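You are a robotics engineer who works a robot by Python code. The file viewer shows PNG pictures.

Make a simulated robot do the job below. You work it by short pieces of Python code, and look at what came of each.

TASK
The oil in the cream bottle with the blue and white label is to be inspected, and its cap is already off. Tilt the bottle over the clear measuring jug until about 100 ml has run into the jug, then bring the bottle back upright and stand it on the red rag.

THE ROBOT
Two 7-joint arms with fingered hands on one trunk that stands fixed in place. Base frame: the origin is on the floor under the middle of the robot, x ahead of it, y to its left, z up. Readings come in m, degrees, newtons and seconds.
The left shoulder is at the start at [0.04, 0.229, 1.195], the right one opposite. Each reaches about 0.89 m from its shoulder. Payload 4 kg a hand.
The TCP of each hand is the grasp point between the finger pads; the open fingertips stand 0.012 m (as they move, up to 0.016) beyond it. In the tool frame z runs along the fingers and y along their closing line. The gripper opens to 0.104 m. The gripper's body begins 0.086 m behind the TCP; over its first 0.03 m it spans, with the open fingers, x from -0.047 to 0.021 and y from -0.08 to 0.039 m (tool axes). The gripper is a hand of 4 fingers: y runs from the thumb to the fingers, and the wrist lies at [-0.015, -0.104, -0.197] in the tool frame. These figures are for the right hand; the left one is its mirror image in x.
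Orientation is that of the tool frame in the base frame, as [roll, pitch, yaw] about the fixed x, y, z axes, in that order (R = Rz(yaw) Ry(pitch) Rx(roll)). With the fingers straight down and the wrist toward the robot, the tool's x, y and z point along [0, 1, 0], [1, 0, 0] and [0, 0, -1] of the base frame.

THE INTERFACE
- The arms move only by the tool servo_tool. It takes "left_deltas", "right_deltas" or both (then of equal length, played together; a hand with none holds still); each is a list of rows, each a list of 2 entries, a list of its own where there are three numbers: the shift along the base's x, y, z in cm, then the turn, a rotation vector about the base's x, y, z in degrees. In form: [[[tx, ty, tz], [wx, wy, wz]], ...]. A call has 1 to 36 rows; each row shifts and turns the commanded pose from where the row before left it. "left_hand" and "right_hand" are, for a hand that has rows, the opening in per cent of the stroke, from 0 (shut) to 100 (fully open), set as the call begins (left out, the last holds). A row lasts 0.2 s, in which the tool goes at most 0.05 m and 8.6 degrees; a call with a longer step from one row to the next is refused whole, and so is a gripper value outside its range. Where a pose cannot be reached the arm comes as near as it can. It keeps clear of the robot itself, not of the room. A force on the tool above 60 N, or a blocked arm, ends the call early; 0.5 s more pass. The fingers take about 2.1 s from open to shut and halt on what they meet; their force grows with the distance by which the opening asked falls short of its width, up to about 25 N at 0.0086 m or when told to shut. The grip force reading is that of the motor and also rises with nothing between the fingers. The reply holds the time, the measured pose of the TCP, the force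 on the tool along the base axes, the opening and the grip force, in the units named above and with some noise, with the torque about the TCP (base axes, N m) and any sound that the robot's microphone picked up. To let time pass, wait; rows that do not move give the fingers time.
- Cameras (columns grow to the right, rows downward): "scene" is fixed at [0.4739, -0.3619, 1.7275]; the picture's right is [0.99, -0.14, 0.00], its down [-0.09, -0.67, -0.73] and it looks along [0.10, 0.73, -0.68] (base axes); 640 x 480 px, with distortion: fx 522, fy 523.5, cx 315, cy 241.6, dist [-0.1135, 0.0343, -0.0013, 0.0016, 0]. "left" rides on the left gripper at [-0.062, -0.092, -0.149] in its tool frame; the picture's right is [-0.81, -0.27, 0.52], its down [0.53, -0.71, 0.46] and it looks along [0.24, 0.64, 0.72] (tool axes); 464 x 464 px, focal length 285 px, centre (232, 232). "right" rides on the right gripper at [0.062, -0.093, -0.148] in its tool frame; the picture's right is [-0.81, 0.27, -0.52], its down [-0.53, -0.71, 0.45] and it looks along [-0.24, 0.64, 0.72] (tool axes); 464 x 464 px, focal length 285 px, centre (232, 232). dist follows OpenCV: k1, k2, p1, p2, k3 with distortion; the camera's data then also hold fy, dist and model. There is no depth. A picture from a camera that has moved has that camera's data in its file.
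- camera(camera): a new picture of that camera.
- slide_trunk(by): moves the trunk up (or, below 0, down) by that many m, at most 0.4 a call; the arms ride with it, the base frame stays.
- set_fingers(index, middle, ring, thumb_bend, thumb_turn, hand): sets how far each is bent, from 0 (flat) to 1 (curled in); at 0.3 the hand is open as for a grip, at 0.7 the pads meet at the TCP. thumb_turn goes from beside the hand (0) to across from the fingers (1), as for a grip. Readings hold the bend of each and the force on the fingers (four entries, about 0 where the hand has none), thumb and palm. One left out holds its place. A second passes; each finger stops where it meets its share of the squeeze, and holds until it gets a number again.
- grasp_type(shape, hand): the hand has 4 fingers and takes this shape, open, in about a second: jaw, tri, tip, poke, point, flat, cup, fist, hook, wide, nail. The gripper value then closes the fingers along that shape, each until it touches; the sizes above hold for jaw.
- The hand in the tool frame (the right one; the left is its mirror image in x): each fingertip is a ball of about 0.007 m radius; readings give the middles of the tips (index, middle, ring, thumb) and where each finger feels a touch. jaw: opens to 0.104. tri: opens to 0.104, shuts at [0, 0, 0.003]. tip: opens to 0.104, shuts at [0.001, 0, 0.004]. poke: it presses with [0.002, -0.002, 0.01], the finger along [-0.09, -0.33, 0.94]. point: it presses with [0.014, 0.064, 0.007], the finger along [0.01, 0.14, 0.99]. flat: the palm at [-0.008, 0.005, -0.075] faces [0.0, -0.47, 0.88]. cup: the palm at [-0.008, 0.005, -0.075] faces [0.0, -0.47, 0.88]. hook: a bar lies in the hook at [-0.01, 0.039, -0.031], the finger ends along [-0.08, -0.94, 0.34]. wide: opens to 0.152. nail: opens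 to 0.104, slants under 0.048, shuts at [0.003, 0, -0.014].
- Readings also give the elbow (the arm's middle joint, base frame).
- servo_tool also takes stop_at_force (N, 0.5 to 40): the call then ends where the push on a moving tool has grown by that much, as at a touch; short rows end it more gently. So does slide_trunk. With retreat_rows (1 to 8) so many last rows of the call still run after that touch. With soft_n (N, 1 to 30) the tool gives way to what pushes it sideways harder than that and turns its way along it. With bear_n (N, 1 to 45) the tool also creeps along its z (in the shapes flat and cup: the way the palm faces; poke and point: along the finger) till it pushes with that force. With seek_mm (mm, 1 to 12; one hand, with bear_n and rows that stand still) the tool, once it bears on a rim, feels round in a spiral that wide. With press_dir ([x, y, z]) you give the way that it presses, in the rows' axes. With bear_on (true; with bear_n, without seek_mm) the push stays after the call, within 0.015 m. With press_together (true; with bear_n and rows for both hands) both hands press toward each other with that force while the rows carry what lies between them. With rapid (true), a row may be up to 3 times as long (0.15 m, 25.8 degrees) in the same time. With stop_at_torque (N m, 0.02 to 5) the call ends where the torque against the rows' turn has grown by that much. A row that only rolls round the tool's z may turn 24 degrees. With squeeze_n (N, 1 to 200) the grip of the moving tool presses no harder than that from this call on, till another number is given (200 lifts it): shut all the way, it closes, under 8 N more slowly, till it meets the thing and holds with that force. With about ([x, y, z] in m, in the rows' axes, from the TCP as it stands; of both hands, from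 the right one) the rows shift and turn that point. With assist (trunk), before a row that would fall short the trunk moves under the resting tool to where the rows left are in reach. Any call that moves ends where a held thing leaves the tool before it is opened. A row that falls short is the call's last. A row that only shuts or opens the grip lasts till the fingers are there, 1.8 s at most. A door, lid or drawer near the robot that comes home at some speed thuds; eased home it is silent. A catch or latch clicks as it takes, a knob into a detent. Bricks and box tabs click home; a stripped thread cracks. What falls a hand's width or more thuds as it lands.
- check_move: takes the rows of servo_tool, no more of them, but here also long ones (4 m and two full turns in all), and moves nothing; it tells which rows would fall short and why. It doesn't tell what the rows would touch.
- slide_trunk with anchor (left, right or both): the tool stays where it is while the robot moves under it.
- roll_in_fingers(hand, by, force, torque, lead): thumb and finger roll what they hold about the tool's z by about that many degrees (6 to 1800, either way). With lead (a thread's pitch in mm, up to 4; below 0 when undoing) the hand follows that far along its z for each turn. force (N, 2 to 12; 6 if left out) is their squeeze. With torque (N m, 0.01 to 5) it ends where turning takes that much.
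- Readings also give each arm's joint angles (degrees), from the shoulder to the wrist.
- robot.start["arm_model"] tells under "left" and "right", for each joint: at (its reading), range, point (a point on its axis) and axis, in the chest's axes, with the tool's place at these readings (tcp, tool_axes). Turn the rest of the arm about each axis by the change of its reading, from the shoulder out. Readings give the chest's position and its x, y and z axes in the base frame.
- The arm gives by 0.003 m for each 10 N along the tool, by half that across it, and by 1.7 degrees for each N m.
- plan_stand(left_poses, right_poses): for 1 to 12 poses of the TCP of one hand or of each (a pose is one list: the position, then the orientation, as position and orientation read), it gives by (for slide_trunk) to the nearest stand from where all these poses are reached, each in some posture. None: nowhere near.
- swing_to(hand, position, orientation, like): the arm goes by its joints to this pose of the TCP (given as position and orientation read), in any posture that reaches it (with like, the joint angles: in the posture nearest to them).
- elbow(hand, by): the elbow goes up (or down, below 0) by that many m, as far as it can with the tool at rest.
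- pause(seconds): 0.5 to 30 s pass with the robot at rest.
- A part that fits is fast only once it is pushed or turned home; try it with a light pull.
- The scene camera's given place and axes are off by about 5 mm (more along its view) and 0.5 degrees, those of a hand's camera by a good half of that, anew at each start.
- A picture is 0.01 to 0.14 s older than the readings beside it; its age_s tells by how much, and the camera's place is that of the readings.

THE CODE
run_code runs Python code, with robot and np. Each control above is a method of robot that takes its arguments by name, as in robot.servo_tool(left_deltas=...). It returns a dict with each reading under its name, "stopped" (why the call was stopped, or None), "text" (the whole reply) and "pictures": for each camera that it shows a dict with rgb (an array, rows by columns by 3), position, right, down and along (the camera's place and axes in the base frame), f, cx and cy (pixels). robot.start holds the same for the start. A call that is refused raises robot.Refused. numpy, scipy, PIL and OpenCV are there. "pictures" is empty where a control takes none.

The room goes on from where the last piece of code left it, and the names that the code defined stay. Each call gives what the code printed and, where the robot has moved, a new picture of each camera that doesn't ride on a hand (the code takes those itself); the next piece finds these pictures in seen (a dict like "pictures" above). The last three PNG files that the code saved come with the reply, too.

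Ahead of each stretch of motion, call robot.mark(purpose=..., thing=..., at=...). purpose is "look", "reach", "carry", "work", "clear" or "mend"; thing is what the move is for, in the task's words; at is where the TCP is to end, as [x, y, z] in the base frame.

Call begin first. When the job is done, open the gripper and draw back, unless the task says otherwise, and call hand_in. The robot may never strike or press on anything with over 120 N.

Request:
begin()

```text
The code runs in /workdir/runs/start0.
clock: 0.0
left_position: [0.4547, 0.3923, 1.3648]
left_orientation: [180.0, -0.1, 90.0]
left_ft_force: [-0.3, -0.9, -1.0]
left_torque: [-0.03, -0.01, 0.0]
left_grip_width: 0.1039
left_gripper_force: 0.1
left_shape: jaw
left_bend: [0.3, 0.3, 0.3, 0.3, 0.97]
left_finger forces: [0.0, 0.0, 0.1, 0.0, 0.1, 0.1]
left_fingertips: [[-0.0064, 0.0579, 0.0038], [0.0105, 0.0584, 0.0038], [0.0277, 0.0604, -0.0003], [-0.0007, -0.0587, 0.0022]]
left_joint angles: [-4.4, 123.5, 41.6, 91.7, 114.0, -84.1, 23.2]
left_elbow: [0.0817, 0.5056, 1.3975]
right_position: [0.3787, -0.0581, 1.3249]
right_orientation: [180.0, 0.0, 89.8]
right_ft_force: [0.1, 0.0, 0.0]
right_torque: [-0.03, -0.01, 0.02]
right_grip_width: 0.1038
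right_gripper_force: 0.1
right_shape: jaw
right_bend: [0.3, 0.3, 0.3, 0.3, 0.97]
right_finger forces: [0.0, 0.0, 0.0, 0.1, 0.0, 0.0]
right_fingertips: [[0.0062, 0.0578, 0.0022], [-0.0118, 0.0593, 0.0039], [-0.0282, 0.0595, 0.0008], [-0.0001, -0.0589, 0.0023]]
right_joint angles: [135.3, 29.3, -76.2, 110.9, -77.3, 103.9, -96.0]
right_elbow: [0.2559, -0.3711, 1.4237]
trunk travel left (down, up): [-0.4, 0.107]
chest position: [0.0166, 0.0001, 1.195]
chest axes: [[0.9999, -0.0001, -0.0134], [0.0001, 1.0, 0.0], [0.0134, 0.0, 0.9999]]
at 0 s; pictures: scene
```

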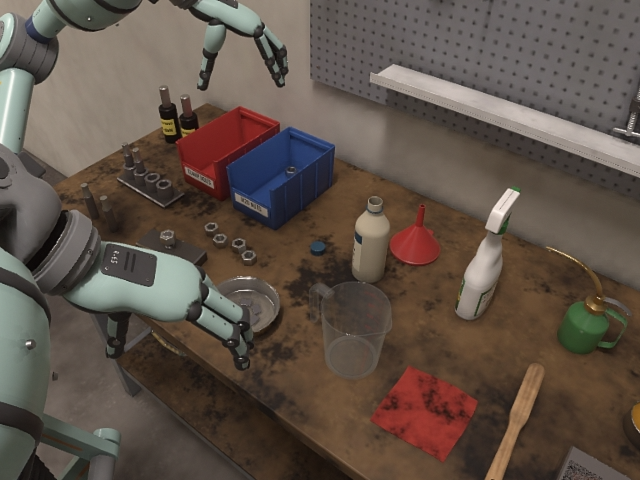

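```python
import numpy as np, cv2, json
from PIL import Image
print(robot.start.keys())
p=robot.start['pictures']['scene']
print({k:v for k,v in p.items() if k!='rgb'})
print(robot.start['arm_model'])
im=Image.fromarray(p['rgb'])
im.crop((280,170,500,470)).resize((880,1200),Image.LANCZOS).save('a.png')
r=robot.camera(camera='right'); Image.fromarray(r['pictures']['right']['rgb']).resize((928,928),Image.LANCZOS).save('b.png')
R0=r['pictures']['right'];print({k:v for k,v in R0.items() if k!='rgb'})
r=robot.camera(camera='left'); Image.fromarray(r['pictures']['left']['rgb']).resize((928,928),Image.LANCZOS).save('c.png')
L0=r['pictures']['left'];print({k:v for k,v in L0.items() if k!='rgb'})
```

```text
dict_keys(['stopped', 'text', 'clock', 'left_position', 'left_orientation', 'left_ft_force', 'left_torque', 'left_grip_width', 'left_gripper_force', 'left_shape', 'left_bend', 'left_finger forces', 'left_fingertips', 'left_joint angles', 'left_elbow', 'right_position', 'right_orientation', 'right_ft_force', 'right_torque', 'right_grip_width', 'right_gripper_force', 'right_shape', 'right_bend', 'right_finger forces', 'right_fingertips', 'right_joint angles', 'right_elbow', 'trunk travel left (down, up)', 'chest position', 'chest axes', 'pictures', 'arm_model'])
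{'position': array([ 0.4739, -0.3619,  1.7275]), 'right': array([ 0.9907, -0.1359,  0.    ]), 'down': array([-0.0925, -0.6742, -0.7327]), 'along': array([ 0.0996,  0.7259, -0.6805]), 'f': 522.0, 'cx': 315.0, 'cy': 241.6, 'fy': 523.5, 'dist': array([-0.1135,  0.0343, -0.0013,  0.0016,  0.    ]), 'model': 'radial', 'age_s': 0.091}
{'left': {'at': [-4.37, 123.49, 41.65, 91.7, 114.04, -84.12, 23.16], 'range': [[-66.0, 170.0], [-23.0, 147.0], [-147.0, 147.0], [2.0, 144.0], [-164.0, 164.0], [-115.0, 115.0], [-172.0, 172.0]], 'point': [[0.024, 0.1579, 0.0007], [0.024, 0.2289, 0.0007], [0.0276, 0.3151, 0.0576], [0.0598, 0.505, 0.2059], [0.1402, 0.4905, 0.2725], [0.3074, 0.4066, 0.3775], [0.3416, 0.4067, 0.3345]], 'axis': [[0.0, -1.0, 0.0], [0.998, 0.0, -0.0629], [-0.0347, -0.8339, -0.5508], [0.624, 0.4124, -0.6637], [-0.7793, 0.3913, -0.4895], [-0.307, -0.9193, -0.2461], [-0.6233, -0.0012, 0.782]], 'slides': [False, False, False, False, False, False, False], 'tcp': [0.4171, 0.3919, 0.1832], 'tool_axes': [[-0.0006, 1.0, 0.001], [0.9996, 0.0006, 0.0272], [0.0272, 0.0011, -0.9996]]}, 'right': {'at': [135.25, 29.32, -76.17, 110.91, -77.35, 103.92, -96.02], 'range': [[-66.0, 170.0], [-23.0, 147.0], [-147.0, 147.0], [2.0, 144.0], [-164.0, 164.0], [-115.0, 115.0], [-172.0, 172.0]], 'point': [[0.024, -0.158, 0.0007], [0.024, -0.2289, 0.0007], [0.0866, -0.2796, 0.0655], [0.2374, -0.3719, 0.2323], [0.2495, -0.2792, 0.281], [0.2348, -0.072, 0.3348], [0.2691, -0.0721, 0.2917]], 'axis': [[0.0, -1.0, 0.0], [0.7196, 0.0, -0.6944], [0.6054, -0.4898, 0.6274], [-0.78, -0.2084, 0.5901], [-0.0682, 0.9656, 0.2509], [-0.7778, 0.106, -0.6195], [0.6229, -0.0018, -0.7823]], 'slides': [False, False, False, False, False, False, False], 'tcp': [0.3445, -0.0574, 0.1404], 'tool_axes': [[0.0021, 1.0, -0.0007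], [0.9996, -0.0021, 0.0267], [0.0267, -0.0007, -0.9996]]}}
{'position': array([0.2883, 0.0053, 1.474 ]), 'right': array([ 0.274 , -0.8103,  0.5181]), 'down': array([-0.714 , -0.5323, -0.4549]), 'along': array([ 0.6444, -0.2452, -0.7243]), 'f': 285.3, 'cx': 232.0, 'cy': 232.0, 'age_s': 0.039}
{'position': array([0.3612, 0.3281, 1.5159]), 'right': array([-0.2748, -0.8097, -0.5186]), 'down': array([-0.7138,  0.5332, -0.4542]), 'along': array([ 0.6442,  0.2453, -0.7244]), 'f': 285.3, 'cx': 232.0, 'cy': 232.0, 'age_s': 0.041}
at 0 s; pictures: a.png, b.png, c.png
```

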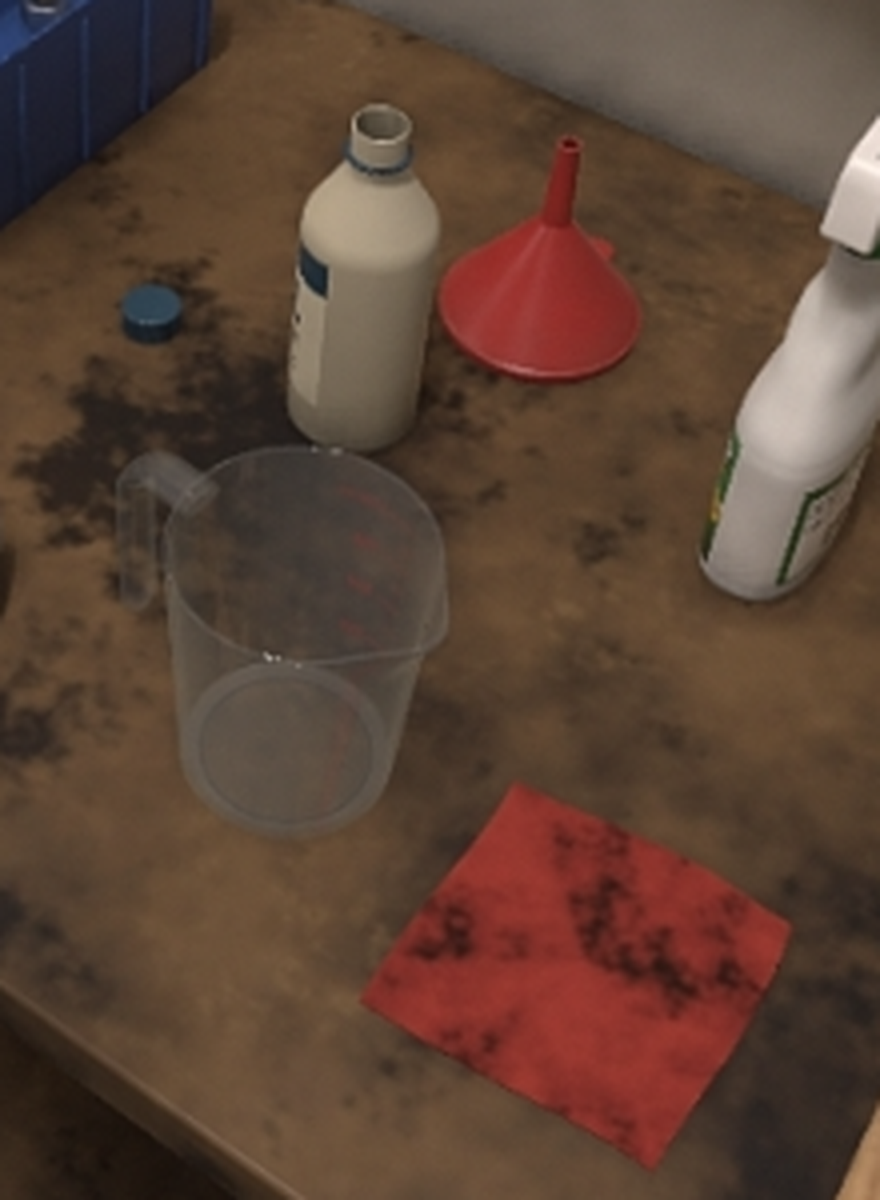

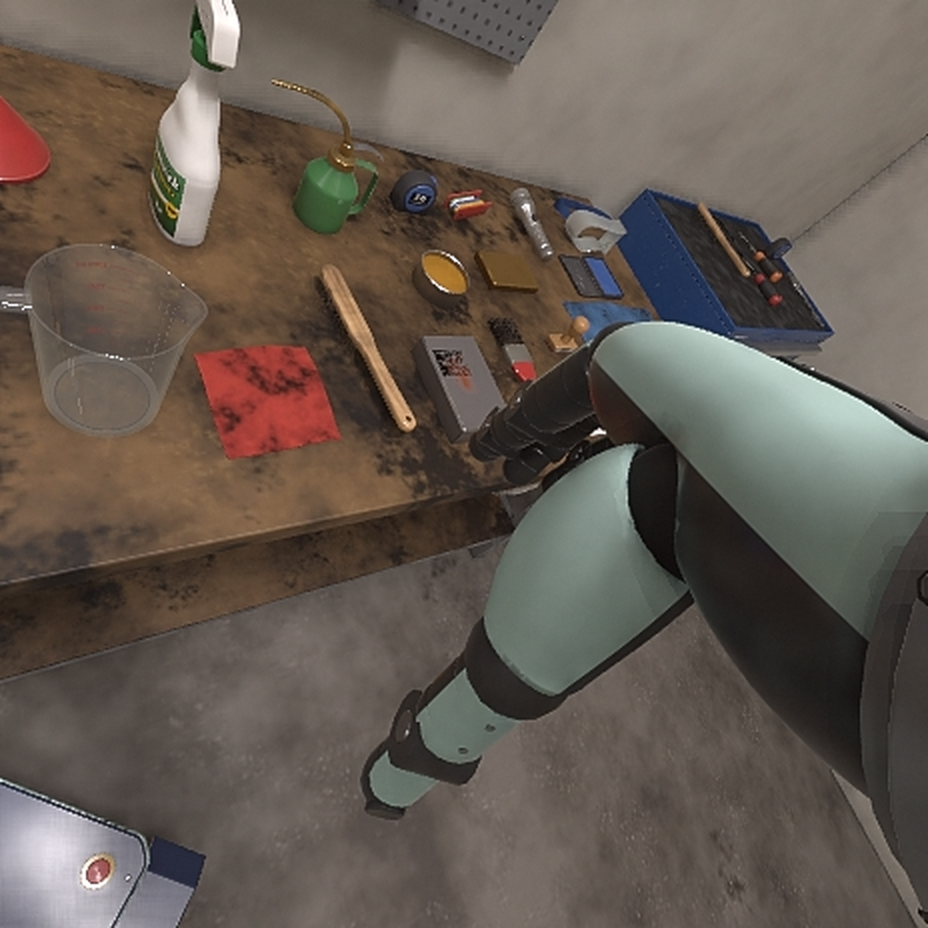

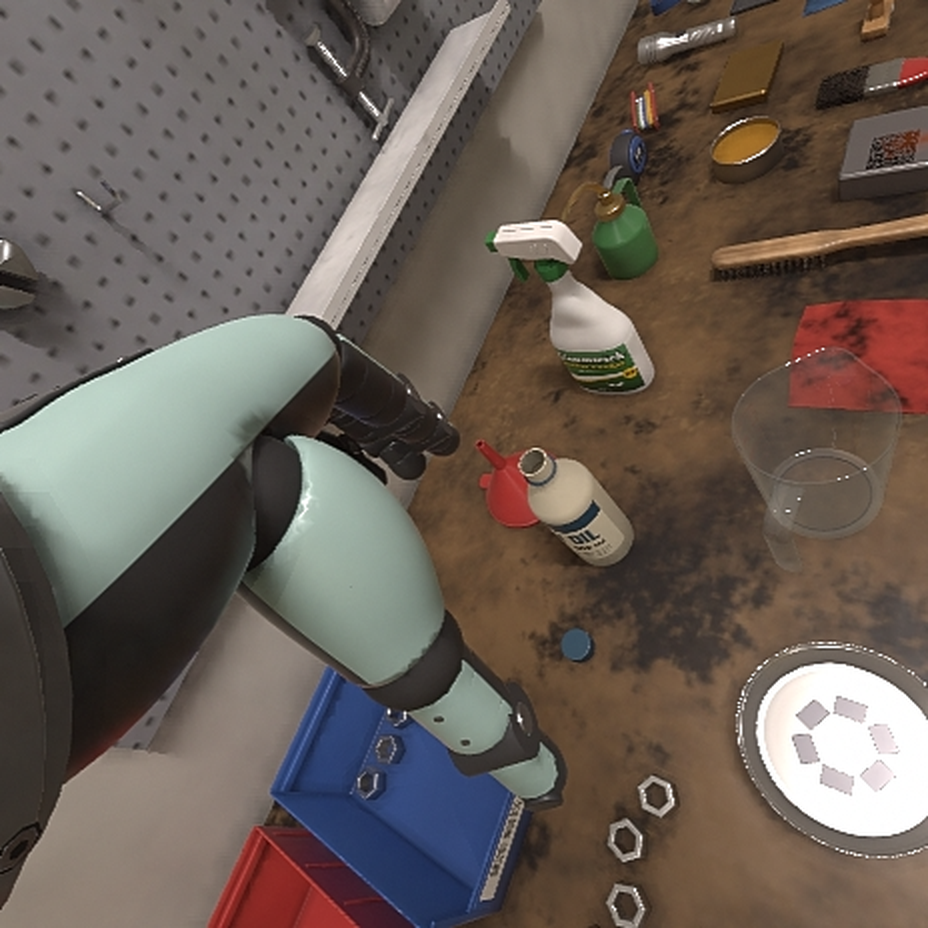

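```python
S0=robot.start['pictures']['scene']
from scipy.spatial.transform import Rotation as Rot
def ray(c,u,v):
    f=c['f'];fy=c.get('fy',f)
    if 'dist' in c:
        K=np.array([[f,0,c['cx']],[0,fy,c['cy']],[0,0,1]])
        x,y=cv2.undistortPointsIter(np.array([[[u,v]]],float),K,np.array(c['dist']),None,None,(3,50,1e-9))[0,0]
    else: x,y=(u-c['cx'])/f,(v-c['cy'])/fy
    d=x*np.array(c['right'])+y*np.array(c['down'])+np.array(c['along'])
    return np.array(c['position']),d/np.linalg.norm(d)
def proj(c,P):
    P=np.atleast_2d(P)-np.array(c['position'])
    z=P@c['along'];x=P@c['right']/z;y=P@c['down']/z
    if 'dist' in c:
        k1,k2,p1,p2,k3=c['dist'];r2=x*x+y*y;s=1+k1*r2+k2*r2*r2+k3*r2**3
        x,y=x*s+2*p1*x*y+p2*(r2+2*x*x),y*s+p1*(r2+2*y*y)+2*p2*x*y
    return np.c_[c['f']*x+c['cx'],c.get('fy',c['f'])*y+c['cy']]
def tri(obs):
    A=np.zeros((3,3));b=np.zeros(3)
    for c,u,v in obs:
        o,d=ray(c,u,v);M=np.eye(3)-np.outer(d,d);A+=M;b+=M@o
    P=np.linalg.solve(A,b)
    return P,[np.round(proj(c,P)[0]-[u,v],1) for c,u,v in obs]
def onz(c,u,v,z):
    o,d=ray(c,u,v);return o+d*(z-o[2])/d[2]
from PIL import ImageDraw
def crop(c,box,s,name,pts=None,grid=True,gain=1):
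    a=np.clip(c['rgb'].astype(float)*gain,0,255).astype('uint8')
    im=Image.fromarray(a).crop(box).resize(((box[2]-box[0])*s,(box[3]-box[1])*s),Image.BICUBIC)
    d=ImageDraw.Draw(im)
    if grid:
        for u in range((box[0]//10+1)*10,box[2],10):
            X=(u-box[0]+.5)*s;d.line([X,0,X,8],fill='yellow');
            if u%20==0:d.text((X-8,10),str(u),fill='yellow')
        for v in range((box[1]//10+1)*10,box[3],10):
            Y=(v-box[1]+.5)*s;d.line([0,Y,8,Y],fill='yellow');d.text((10,Y-5),str(v),fill='yellow')
    if pts is not None:
        for u,v in proj(c,pts):
            X=(u-box[0]+.5)*s;Y=(v-box[1]+.5)*s;d.ellipse([X-1,Y-1,X+1,Y+1],fill=(0,255,0))
    im.save(name)
crop(S0,(300,185,450,385),6,'a.png',gain=1.4)
crop(L0,(230,140,464,340),5,'b.png',gain=1.3)
crop(R0,(0,100,190,240),6,'c.png',gain=1.3)
```

```text
at 0 s; pictures: a.png, b.png, c.png
```

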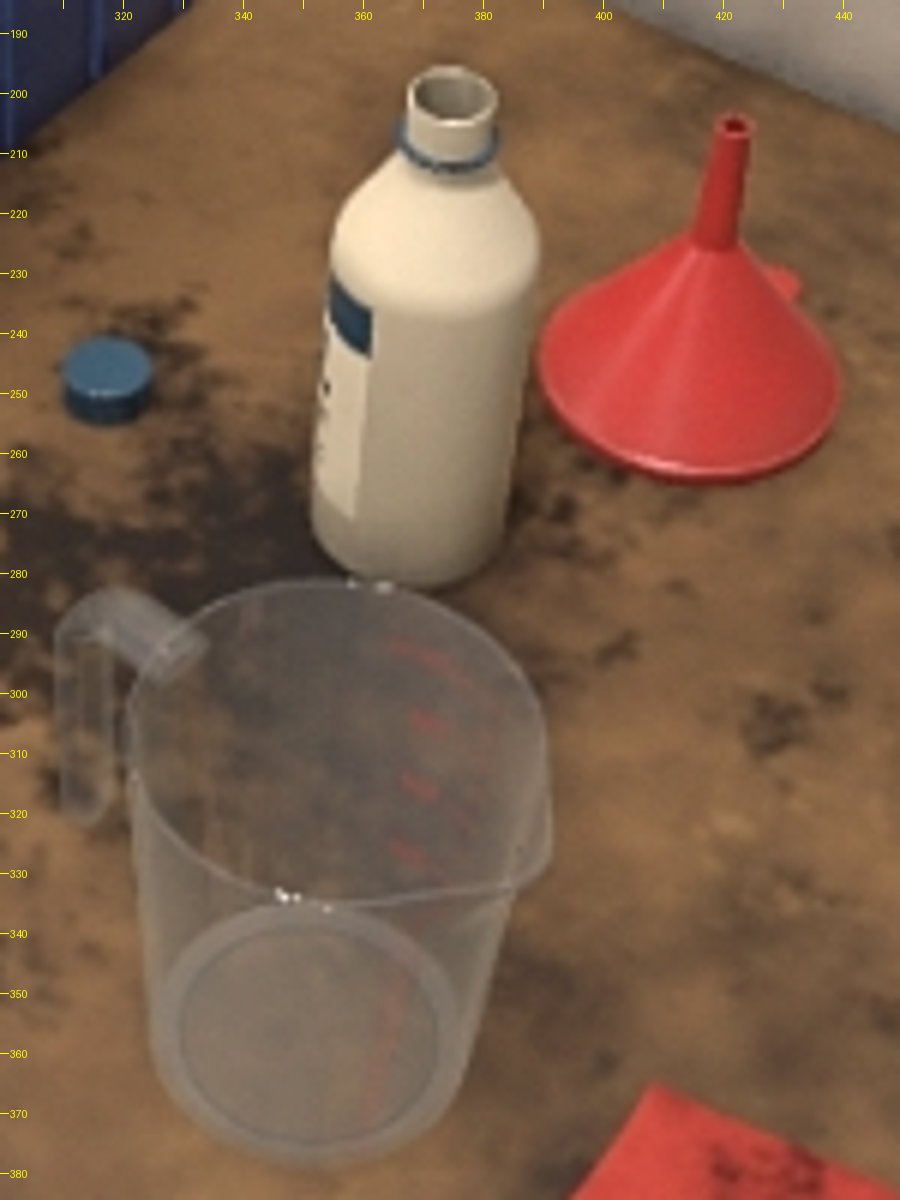

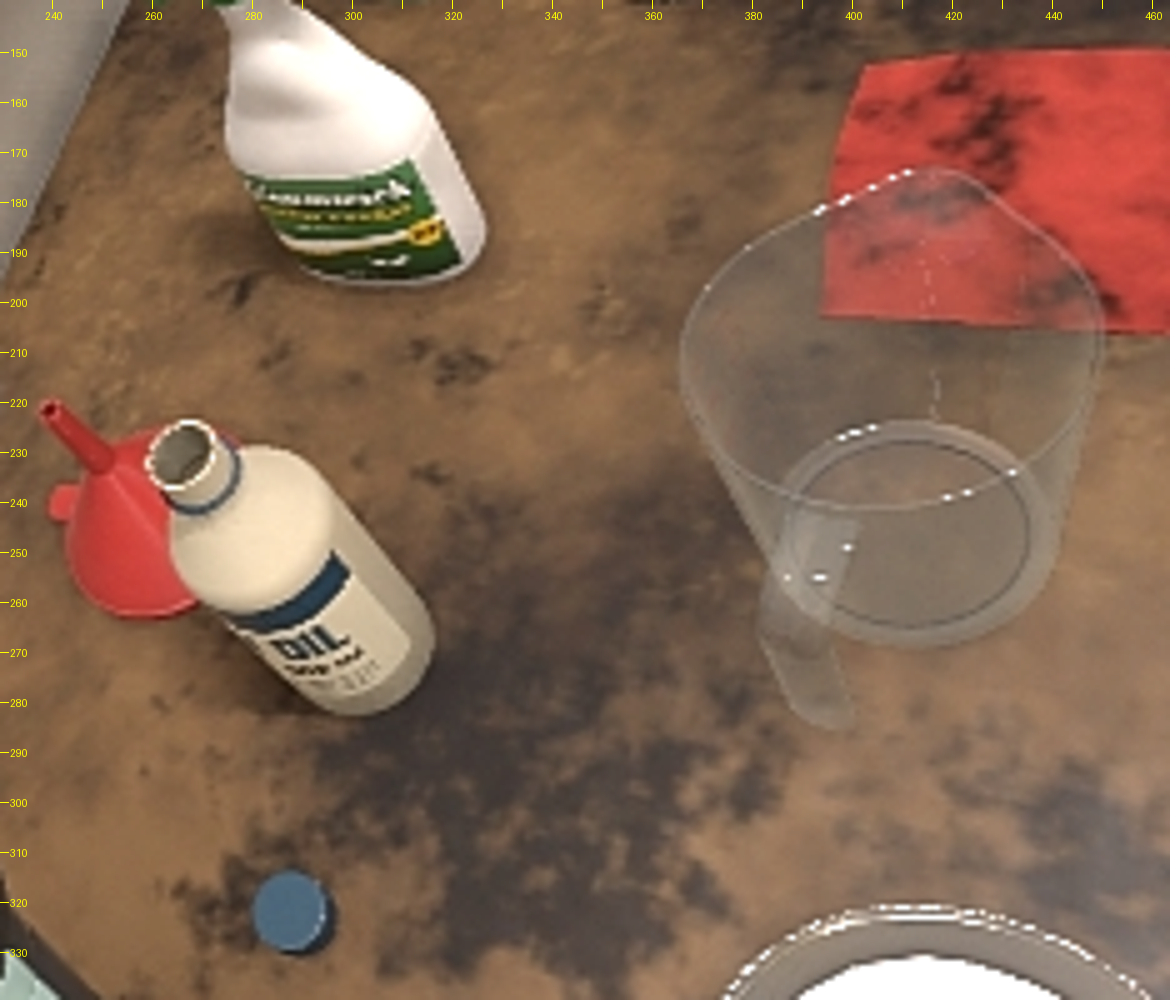

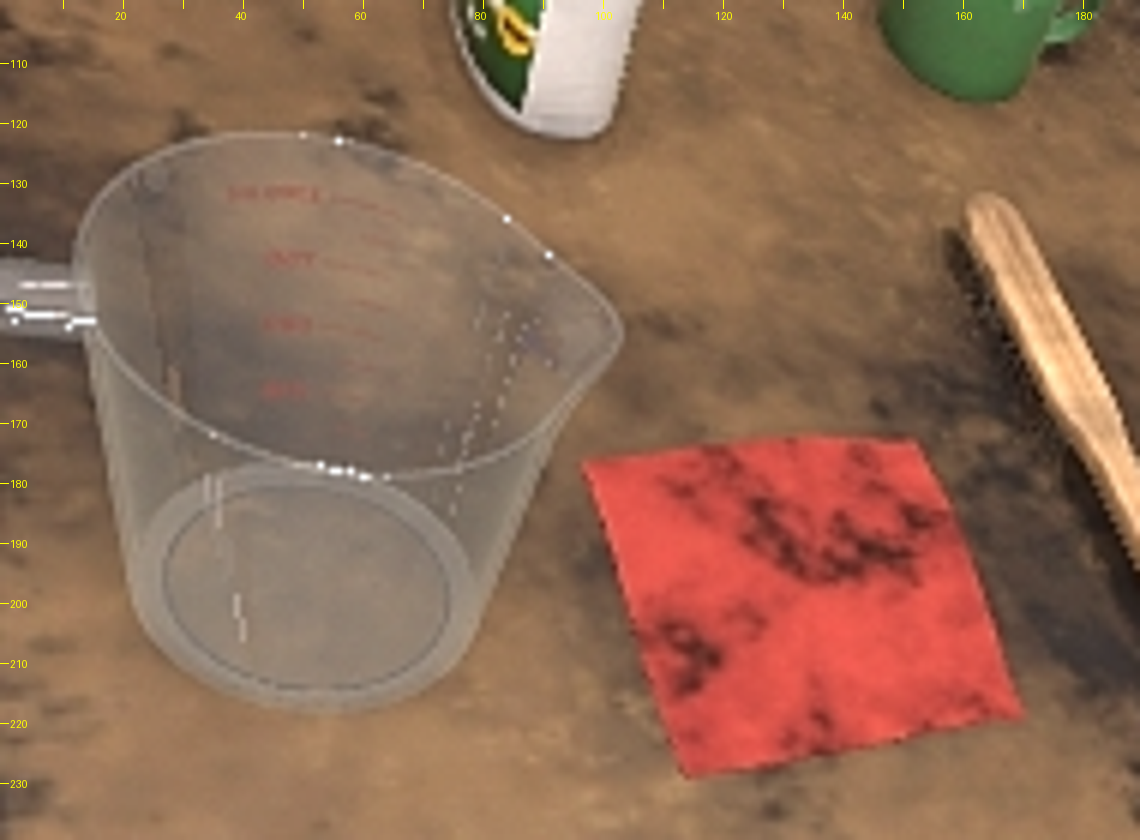

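```python
np.set_printoptions(precision=4,suppress=True)
print('mouth',tri([(S0,374.8,200.3),(L0,266.2,230.4)]))
print('cap',tri([(S0,317.3,245.5),(L0,287.2,321.7)]))
print('funnel tip',tri([(S0,421.8,205.3),(L0,239.6,221.5)]))
print('jug base',tri([(S0,350.9,356.4),(L0,411.3,246.2),(R0,50.8,197.3)]))
print('rag1',tri([(S0,408.5,365),(L0,393.5,202.5),(R0,96.8,176.5)]))
print('rag2',tri([(S0,477.5,401.5),(L0,402.3,152.8),(R0,151.8,172.8)]))
print('rag3',tri([(S0,443.5,461.5),(R0,170,218.7)]))
print('rag4',tri([(S0,370,419.5),(R0,113.3,229)]))
print('spout',tri([(S0,389.5,328),(L0,416,173),(R0,103.3,155)]))
```

```text
mouth (array([0.6938, 0.4071, 1.0975]), [array([-1.2,  1.3]), array([-1.4, -1.2])])
cap (array([0.5927, 0.4886, 0.9151]), [array([-1.4,  0.9]), array([-1.2, -1.3])])
funnel tip (array([0.8178, 0.4689, 1.0229]), [array([-0.8,  1. ]), array([-0.9, -0.7])])
jug base (array([0.6134, 0.1951, 0.8996]), [array([-2.8,  0.8]), array([-2.1,  0.2]), array([ 2.7, -0.7])])
rag1 (array([0.7183, 0.1608, 0.8998]), [array([-2. ,  0.6]), array([-1.3,  0.6]), array([ 2. , -0.5])])
rag2 (array([0.8221, 0.0696, 0.899 ]), [array([-1.8, -0.4]), array([-1.5,  0.9]), array([2.1, 0.3])])
rag3 (array([ 0.7338, -0.0257,  0.8879]), [array([-0.4,  0.7]), array([-0.1, -0.6])])
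rag4 (array([0.6287, 0.0681, 0.8856]), [array([-0.7,  1.1]), array([-0.1, -1. ])])
spout (array([0.6618, 0.1413, 1.0441]), [array([-2.4,  1.9]), array([-1.5,  0.8]), array([ 1.9, -1.9])])
at 0 s; pictures: none, as the robot has not moved
```

```python
def rect(c,z,x0=0.35,x1=1.05,y0=-0.25,y1=0.75,res=0.001):
    xs=np.arange(x1,x0,-res);ys=np.arange(y1,y0,-res)
    X,Y=np.meshgrid(xs,ys,indexing='ij')
    P=np.c_[X.ravel(),Y.ravel(),np.full(X.size,z)]
    uv=proj(c,P).astype('float32')
    return cv2.remap(c['rgb'],uv[:,0].reshape(X.shape),uv[:,1].reshape(X.shape),cv2.INTER_CUBIC)
for c,n in((S0,'a'),(L0,'b'),(R0,'c')):
    im=Image.fromarray(np.clip(rect(c,0.9)*1.3,0,255).astype('uint8'));d=ImageDraw.Draw(im)
    for x in np.arange(.4,1.05,.1):
        d.line([0,(1.05-x)*1000,1000,(1.05-x)*1000],fill=(255,255,0),width=1);d.text((2,(1.05-x)*1000),'%.1f'%x)
    for y in np.arange(-.2,.75,.1):
        d.line([(.75-y)*1000,0,(.75-y)*1000,700],fill=(255,255,0),width=1);d.text(((.75-y)*1000,2),'%.1f'%y)
    im.save(n+'.png')
```

```text
at 0 s; pictures: a.png, b.png, c.png
```

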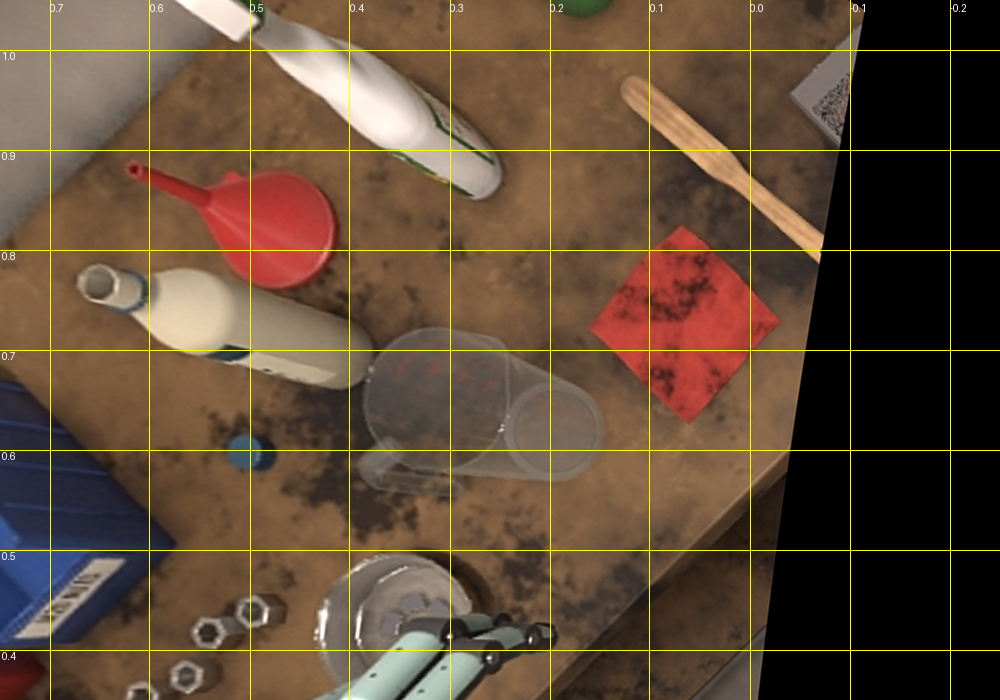

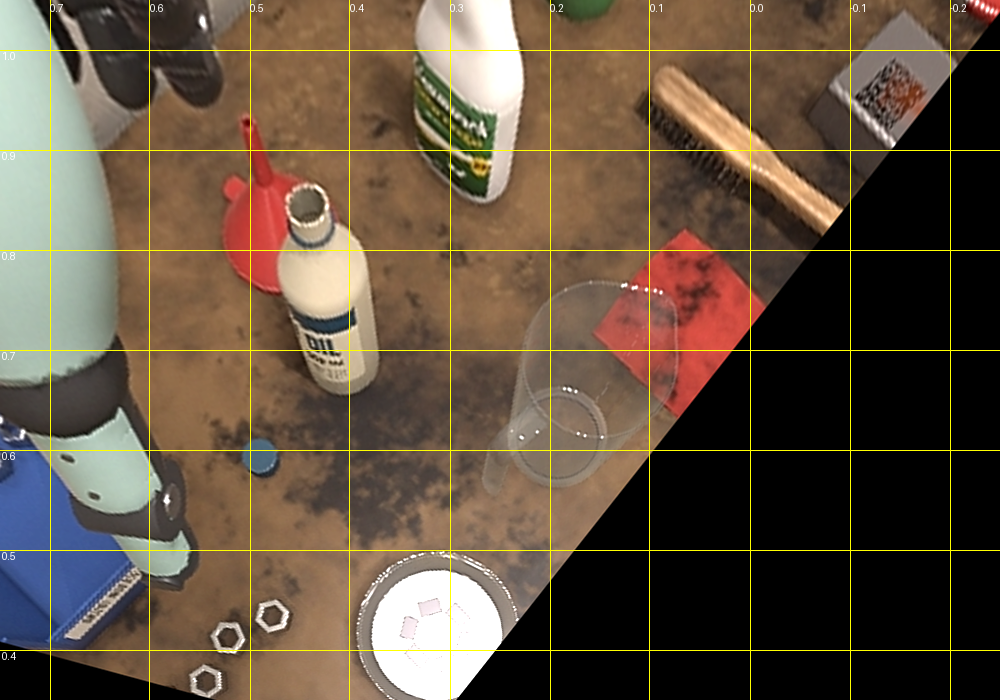

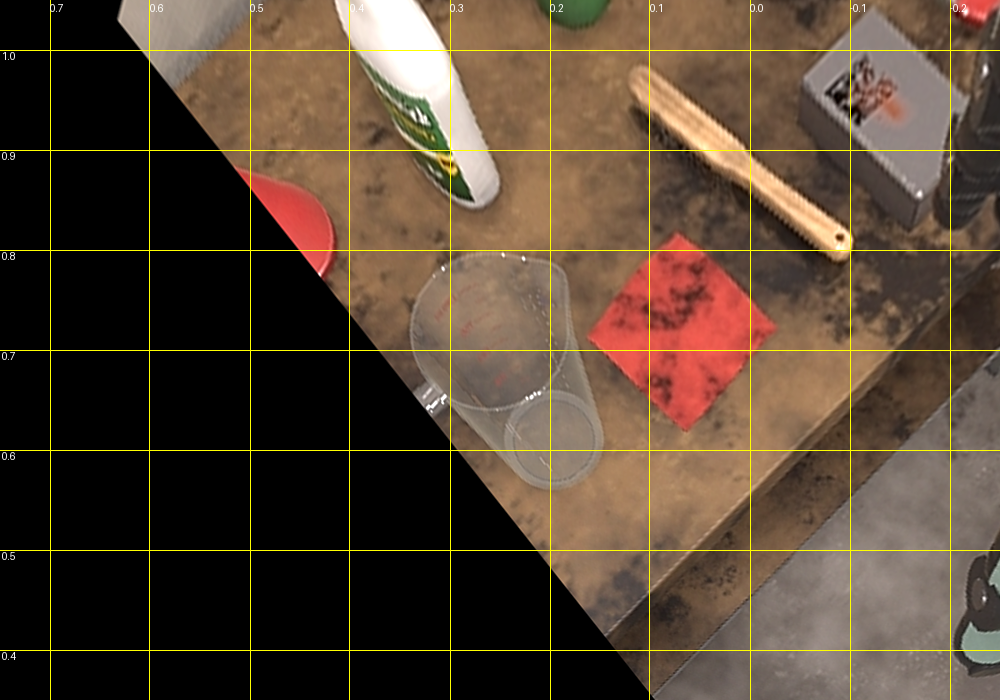

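```python
from scipy.optimize import least_squares
def hp(im):
    g=cv2.cvtColor(im,cv2.COLOR_RGB2GRAY).astype('float32')
    g=np.log(g+10)
    return cv2.GaussianBlur(g,(0,0),2)-cv2.GaussianBlur(g,(0,0),12)
def tablemask(im):
    f=im.astype(float)+1
    r,g,b=f[...,0],f[...,1],f[...,2]
    return ((r>=b*0.95)&(r<g*1.6)&(f.sum(2)>40)&(r<190)&(g<r*1.03))
def matches(c1,c2,z=0.9,h=25,s=16,thr=0.8):
    a=rect(c1,z);b=rect(c2,z);A=hp(a);B=hp(b);ma=tablemask(a);mb=tablemask(b);out=[]
    for i in range(h+s,700-h-s,25):
        for j in range(h+s,1000-h-s,25):
            x=1.05-i/1000;y=.75-j/1000
            if ma[i-h:i+h,j-h:j+h].mean()<.98 or mb[i-h:i+h,j-h:j+h].mean()<.98: continue
            if x*0.72+y*0.69<0.44: continue
            t=A[i-h:i+h,j-h:j+h]
            if t.std()<0.02: continue
            m=cv2.matchTemplate(B[i-h-s:i+h+s,j-h-s:j+h+s],t,cv2.TM_CCOEFF_NORMED)
            k=np.unravel_index(m.argmax(),m.shape)
            if m.max()<thr or min(k)==0 or max(k)==2*s: continue
            di=k[0]-s+.5*(m[k[0]-1,k[1]]-m[k[0]+1,k[1]])/(m[k[0]-1,k[1]]-2*m[k]+m[k[0]+1,k[1]])
            dj=k[1]-s+.5*(m[k[0],k[1]-1]-m[k[0],k[1]+1])/(m[k[0],k[1]-1]-2*m[k]+m[k[0],k[1]+1])
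            out.append((proj(c1,[x,y,z])[0],proj(c2,[x-di/1000,y-dj/1000,z])[0]))
    return out
def adj(c,p):
    d=dict(c);R=Rot.from_rotvec(np.radians(p[3:6])).as_matrix()
    d['position']=np.array(c['position'])+np.array(p[:3])/1000
    for k in('right','down','along'): d[k]=R@np.array(c[k])
    return d
cams=[S0,L0,R0]
M={(0,1):matches(S0,L0),(0,2):matches(S0,R0),(1,2):matches(L0,R0)}
print({k:len(v) for k,v in M.items()})
pts=[[(0,374.8,200.3),(1,266.2,230.4)],[(0,421.8,205.3),(1,239.6,221.5)],[(0,317.3,245.5),(1,287.2,321.7)]]
def res(p):
    C=[adj(c,p[6*i:6*i+6]) for i,c in enumerate(cams)];z=p[18];r=[]
    for (i,j),ms in M.items():
        for a,b in ms: r+=list((proj(C[j],onz(C[i],*a,z))[0]-b)/0.5)
    for o in pts:
        ob=[(C[i],u,v) for i,u,v in o];P,_=tri(ob)
        for c,u,v in ob: r+=list((proj(c,P)[0]-[u,v])/0.4)
    return np.array(r)
sig=np.array([4,5,5,.35,.35,.35]+[2,2,2,.25,.25,.25]*2)
def full(p):
    r=res(p);r=np.sign(r)*np.sqrt(2*(np.sqrt(1+r*r)-1))
    return np.r_[r,p[:18]/sig]
sol=least_squares(full,np.r_[np.zeros(18),.9],x_scale=np.r_[sig,.003],diff_step=None)
print(sol.x[:18].reshape(3,6),sol.x[18],np.median(abs(res(sol.x)))*.5, np.sqrt(np.linalg.inv(sol.jac.T@sol.jac)[18,18]))
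S,L,R_=[adj(c,sol.x[6*i:6*i+6]) for i,c in enumerate(cams)];ZT=sol.x[18];PS=sol.x[:6]
print('mouth',tri([(S,374.8,200.3),(L,266.2,230.4)]))
print('cap',tri([(S,317.3,245.5),(L,287.2,321.7)]))
print('funnel tip',tri([(S,421.8,205.3),(L,239.6,221.5)]))
print('jug base',tri([(S,350.9,356.4),(L,411.3,246.2),(R_,50.8,197.3)]))
print('rag1',tri([(S,408.5,365),(L,393.5,202.5),(R_,96.8,176.5)]))
print('rag2',tri([(S,477.5,401.5),(L,402.3,152.8),(R_,151.8,172.8)]))
print('rag3',onz(R_,170,218.7,ZT),onz(R_,113.3,229,ZT))
print('spout',tri([(S,389.5,328),(L,416,173),(R_,103.3,155)]))
```

```text
{(0, 1): 97, (0, 2): 83, (1, 2): 76}
[[-4.0699  0.8398 -2.9182 -0.0011 -0.2295  0.4476]
 [ 1.0729  0.9672 -1.1137 -0.0049  0.0379  0.1496]
 [-0.0556 -1.1017  1.5807  0.0241 -0.1756 -0.2077]] 0.9012727465547695 0.09201045299631971 0.004175560275360578
mouth (array([0.6874, 0.4068, 1.1004]), [array([-0.1,  0.2]), array([-0.2, -0.2])])
cap (array([0.5879, 0.4879, 0.9174]), [array([-0.,  0.]), array([-0., -0.])])
funnel tip (array([0.8095, 0.4681, 1.0273]), [array([-0.,  0.]), array([-0., -0.])])
jug base (array([0.612 , 0.1949, 0.9019]), [array([-0.6,  0. ]), array([-0.5, -0.1]), array([0.5, 0.1])])
rag1 (array([0.7162, 0.1609, 0.9031]), [array([0.1, 0. ]), array([0.2, 0.1]), array([-0.1, -0.1])])
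rag2 (array([0.8195, 0.0703, 0.9027]), [array([ 0.2, -0.6]), array([-0. ,  0.1]), array([0.2, 0.4])])
rag3 [ 0.7261 -0.0284  0.9013] [0.6212 0.0632 0.9013]
spout (array([0.6598, 0.1415, 1.0463]), [array([0.1, 1.1]), array([0.7, 0.2]), array([-0.6, -1.4])])
at 0 s; pictures: none, as the robot has not moved
```

```python
def circ(c,r,z,n=48):
    a=np.linspace(0,2*np.pi,n,endpoint=False);return np.c_[c[0]+r*np.cos(a),c[1]+r*np.sin(a),np.full(n,z)]
def px(box,s,X,Y): return (X/s-.5+box[0],Y/s-.5+box[1])
bS,bL,bR=(300,185),(230,140),(0,100)
rim=[(S,px(bS,6,*q)) for q in[(130,720),(150,665),(220,603),(320,580),(420,597),(480,632),(175,845),(240,885),(135,770)]]+\
 [(L,px(bL,5,*q)) for q in[(682,360),(700,415),(760,478),(870,507),(970,492),(1050,445),(1100,365),(706,288)]]+\
 [(R_,px(bR,6,*q)) for q in[(76,260),(110,185),(200,142),(303,135),(400,158),(130,375),(214,435),(330,470),(420,476)]]
def fr(p): return [np.linalg.norm(onz(c,*uv,p[3])[:2]-p[:2])-p[2] for c,uv in rim]
s=least_squares(fr,[.61,.195,.06,1.05]);print('rim',s.x,np.round(s.fun*1000,1))
base=[(S,px(bS,6,*q)) for q in[(180,1030),(438,1030),(310,921),(305,1143)]]+\
 [(L,px(bL,5,*q)) for q in[(785,530),(1030,535),(910,439),(910,627)]]+\
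 [(R_,px(bR,6,*q)) for q in[(163,580),(451,600),(300,484),(315,690)]]
def fb(p): return [np.linalg.norm(onz(c,*uv,p[3])[:2]-p[:2])-p[2] for c,uv in base]
s2=least_squares(fb,[.61,.195,.04,.9]);print('base',s2.x,np.round(s2.fun*1000,1))
B0=np.array([.6874,.4068])
P=np.vstack([circ(B0,.0135,1.1004),circ(B0,.0335,.905),circ(B0,.0335,1.04),circ(s.x[:2],s.x[2],s.x[3]),circ(s.x[:2],.049,.902)])
crop(S,(300,185,450,385),6,'a.png',P,gain=1.4)
crop(L,(230,140,464,340),5,'b.png',P,gain=1.3)
crop(R_,(0,100,190,240),6,'c.png',P,gain=1.3)
```

```text
rim [0.6132 0.1939 0.059  1.0468] [-0.8 -0.8  0.1  0.4  0.5 -0.2  1.1  0.6 -1.  -0.  -1.6 -0.4  0.3  0.6
  0.  -0.4  0.4  0.8  0.9  0.   0.2 -0.5  0.5  0.3 -0.7 -0.1]
base [0.6134 0.1954 0.0413 0.9022] [-0.8 -0.7  0.9  0.4  0.6  0.3  0.3  0.1 -0.3 -0.1 -0.7  0.1]
at 0 s; pictures: a.png, b.png, c.png
```

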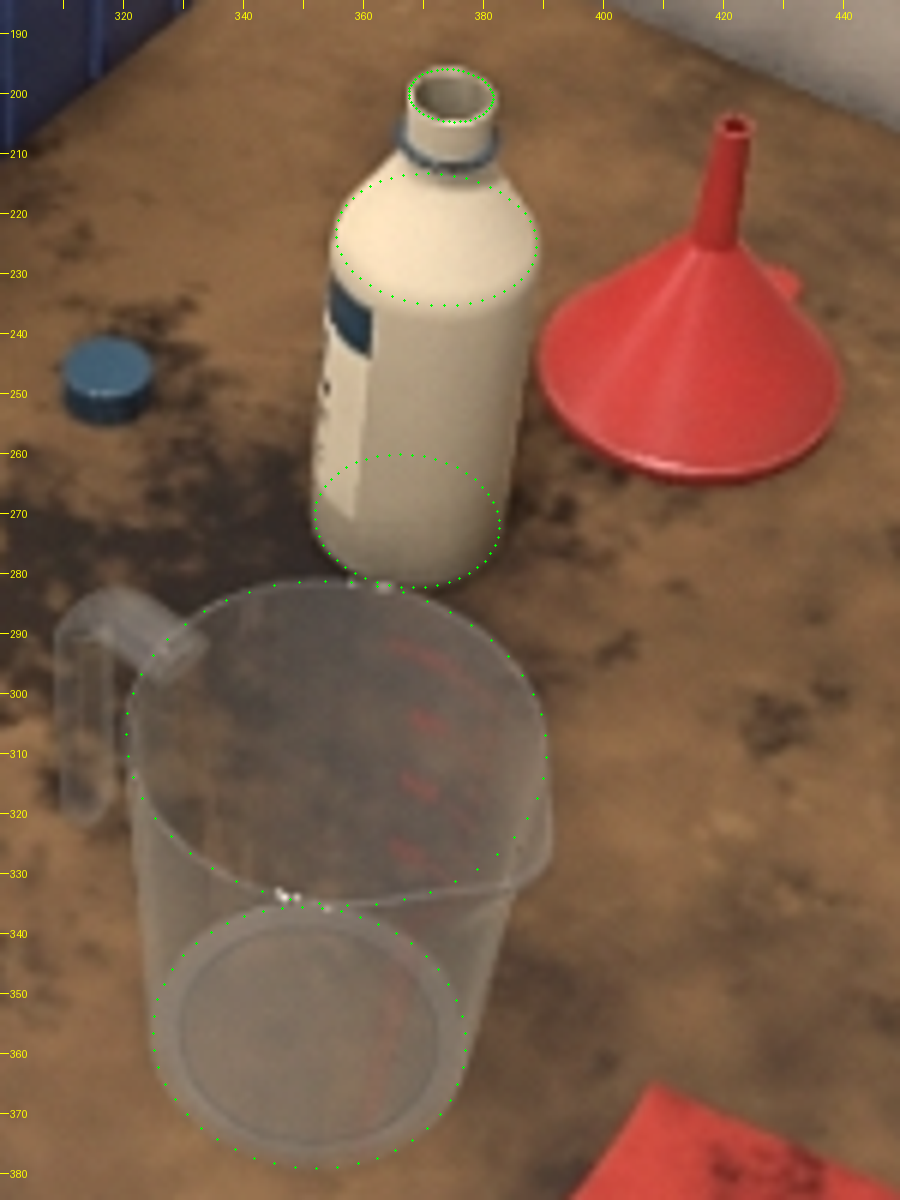

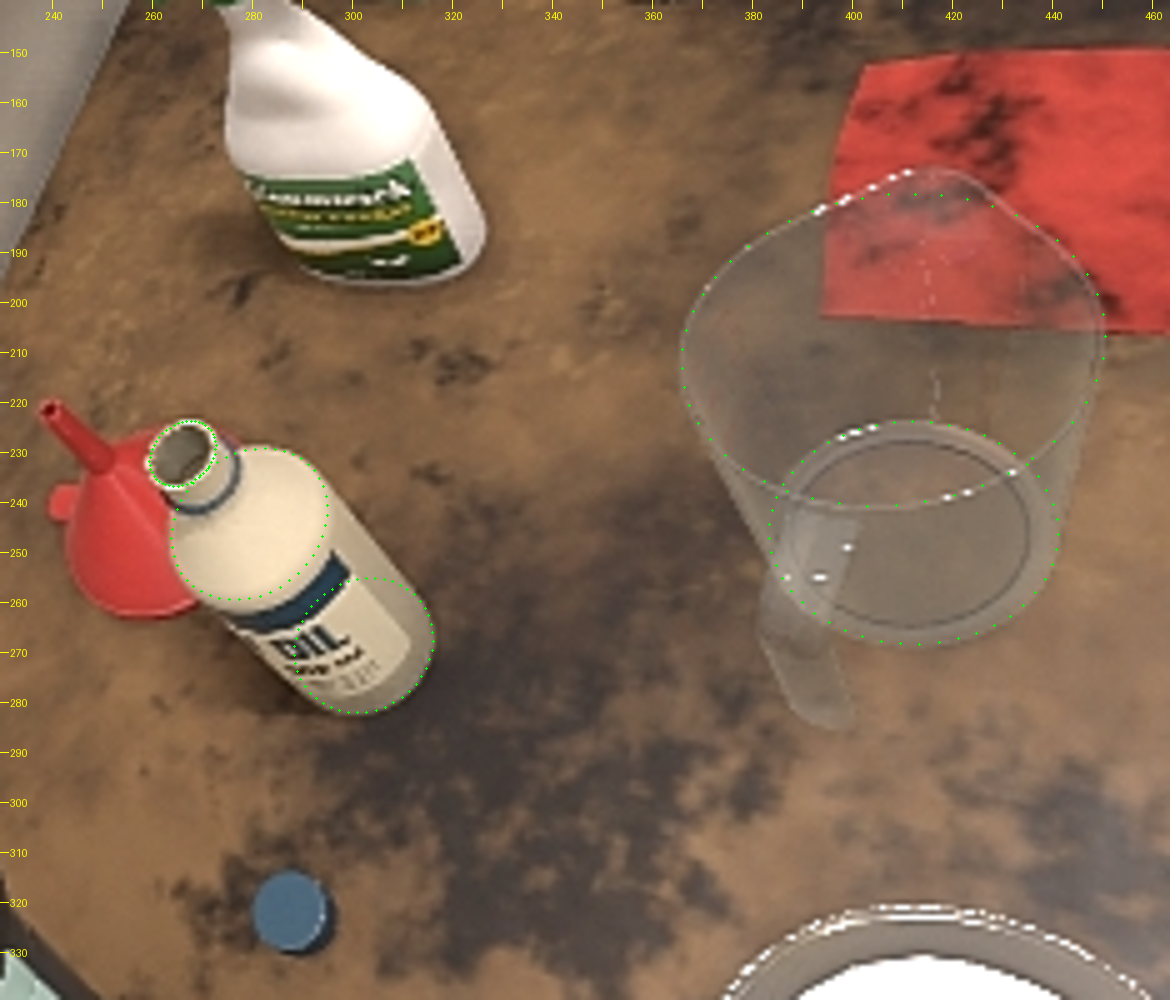

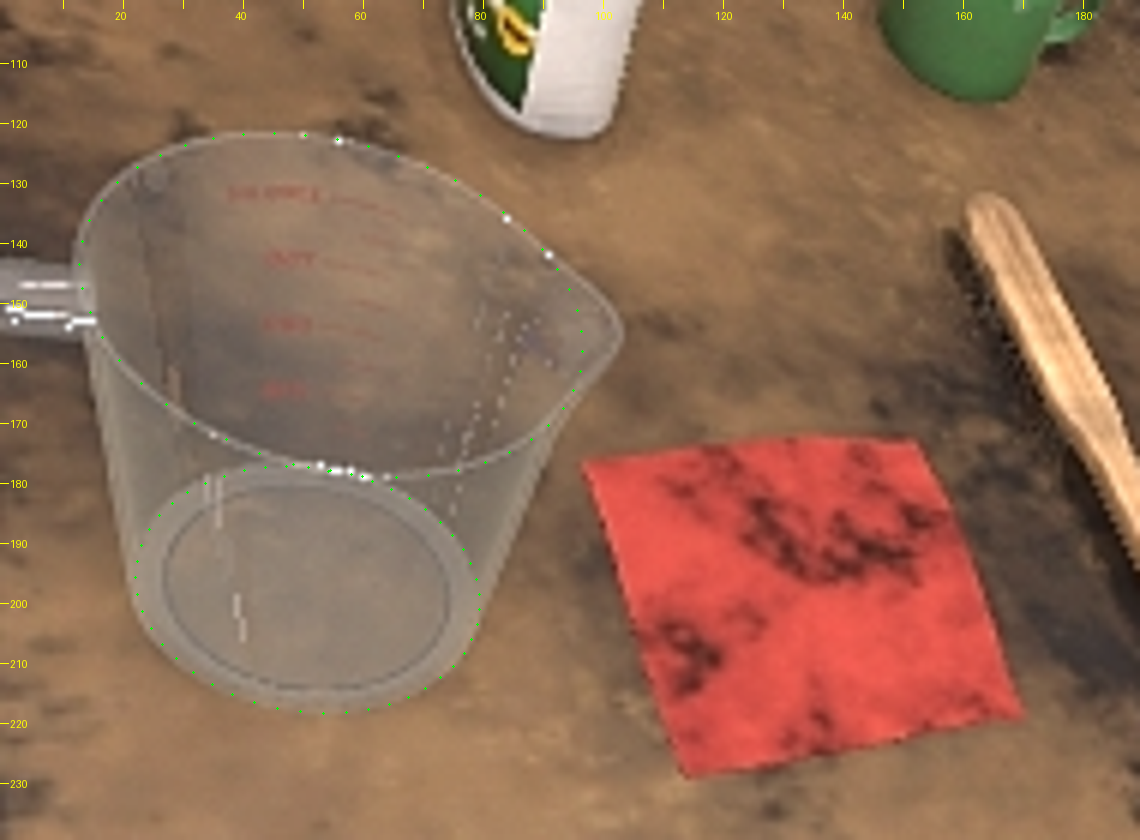

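```python
print('handle top',tri([(S,317.8,286.2),(L,389.5,263.5)]),'bot',tri([(S,313.7,319.5),(L,394.5,281.5)]))
print('spray nozzle',tri([(S,516,189),(L,245,120)]))
print('bin',onz(S,272,226,ZT),onz(S,333,186,ZT))
AM=robot.start['arm_model']['left']
q0=np.array(AM['at']);AX=np.array(AM['axis']);AX/=np.linalg.norm(AX,axis=1)[:,None];PT=np.array(AM['point']);RG=np.array(AM['range'])
CH=np.array(robot.start['chest position']);CA=np.array(robot.start['chest axes']).T
def fk(q,ch=CH):
    R=np.eye(3);t=np.zeros(3);pts=[];axs=[]
    for i in range(7):
        pts.append(R@PT[i]+t);axs.append(R@AX[i])
        Ri=Rot.from_rotvec(AX[i]*np.radians(q[i]-q0[i])).as_matrix()
        t=t+R@(PT[i]-Ri@PT[i]);R=R@Ri
    p=R@np.array(AM['tcp'])+t;Rt=R@np.array(AM['tool_axes']).T
    return CA@p+ch,CA@Rt,np.array(pts)@CA.T+ch,np.array(axs)@CA.T
p,Rt,pts_,axs=fk(q0);print(p,Rt,pts_,axs,sep='\n')
print((pts_-p)@Rt, axs@Rt)
def RR(o): return Rot.from_euler('xyz',o,degrees=True).as_matrix()
# hand spheres, left hand, tool frame
def seg(a,b,r0,r1,n=5): return [np.r_[np.array(a)+(np.array(b)-np.array(a))*t,r0+(r1-r0)*t] for t in np.linspace(0,1,n)]
def hand(w=0.104):
    h=w/2+.007;H=[]
    for x in(-.008,.011,.032): H+=seg([x,h,.003],[x,h*.4+.036,-.03],.009,.012,3)+seg([x,h*.4+.036,-.03],[x,.025,-.08],.012,.015,4)
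    H+=seg([0,-h,.002],[0,-h*.6-.018,-.04],.009,.013,4)+seg([0,-h*.6-.018,-.04],[0,-.035,-.105],.013,.022,4)
    H+=seg([.013,.008,-.098],[.015,-.06,-.15],.036,.042,5)+seg([.015,-.06,-.15],[.015,-.104,-.197],.045,.055,4)
    H+=[np.array([-.062,-.092,-.149,.025])]
    return np.array(H)
H=hand()
def draw(c,sph,name,s=2):
    im=Image.fromarray(c['rgb']).resize((c['rgb'].shape[1]*s,c['rgb'].shape[0]*s),Image.BICUBIC);d=ImageDraw.Draw(im)
    for q in sph:
        z=(q[:3]-c['position'])@c['along']
        if z<.05: continue
        u,v=(proj(c,q[:3])[0]+.5)*s;r=q[3]/z*c['f']*s;d.ellipse([u-r,v-r,u+r,v+r],outline=(255,255,0))
    im.save(name)
st=robot.start
Wl=np.c_[H[:,:3]@RR(st['left_orientation']).T+st['left_position'],H[:,3]]
Wr=np.c_[(H[:,:3]*[-1,1,1])@RR(st['right_orientation']).T+st['right_position'],H[:,3]]
draw(S,np.vstack([Wl,Wr]),'a.png')
```

```text
handle top (array([0.5556, 0.2646, 1.0275]), [array([-1.6,  0.9]), array([-1.7, -1.5])]) bot (array([0.5523, 0.2644, 0.9367]), [array([ 0.5, -0.3]), array([0.6, 0.5])])
spray nozzle (array([0.9269, 0.3304, 1.163 ]), [array([-0.4,  0.6]), array([-0.5, -0.4])])
bin [0.4915 0.5857 0.9013] [0.661  0.7247 0.9013]
[0.4362 0.392  1.3726]
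[[-0.0005  0.9999  0.0138]
 [ 1.      0.0005  0.0011]
 [ 0.001   0.0138 -0.9999]]
[[0.0406 0.158  1.1954]
 [0.0406 0.229  1.1954]
 [0.045  0.3152 1.2522]
 [0.0792 0.5051 1.4001]
 [0.1605 0.4906 1.4656]
 [0.3291 0.4067 1.5683]
 [0.3627 0.4068 1.5249]]
[[-0.0001 -1.      0.    ]
 [ 0.9971 -0.0001 -0.0763]
 [-0.0422 -0.8339 -0.5503]
 [ 0.6151  0.4123 -0.672 ]
 [-0.7857  0.3914 -0.479 ]
 [-0.3104 -0.9193 -0.242 ]
 [-0.6128 -0.0011  0.7903]]
[[-0.2339 -0.398   0.1715]
 [-0.1629 -0.398   0.1716]
 [-0.0767 -0.3928  0.1149]
 [ 0.1133 -0.3565 -0.0323]
 [ 0.0989 -0.2743 -0.0967]
 [ 0.015  -0.1044 -0.1972]
 [ 0.015  -0.0713 -0.1533]] [[-1.     -0.0006 -0.0011]
 [-0.0007  0.9959  0.09  ]
 [-0.8344 -0.0502  0.5487]
 [ 0.4114  0.6059  0.6809]
 [ 0.3913 -0.792   0.4685]
 [-0.9194 -0.3141  0.2366]
 [-0.     -0.6018 -0.7986]]
at 0 s; pictures: a.png
```

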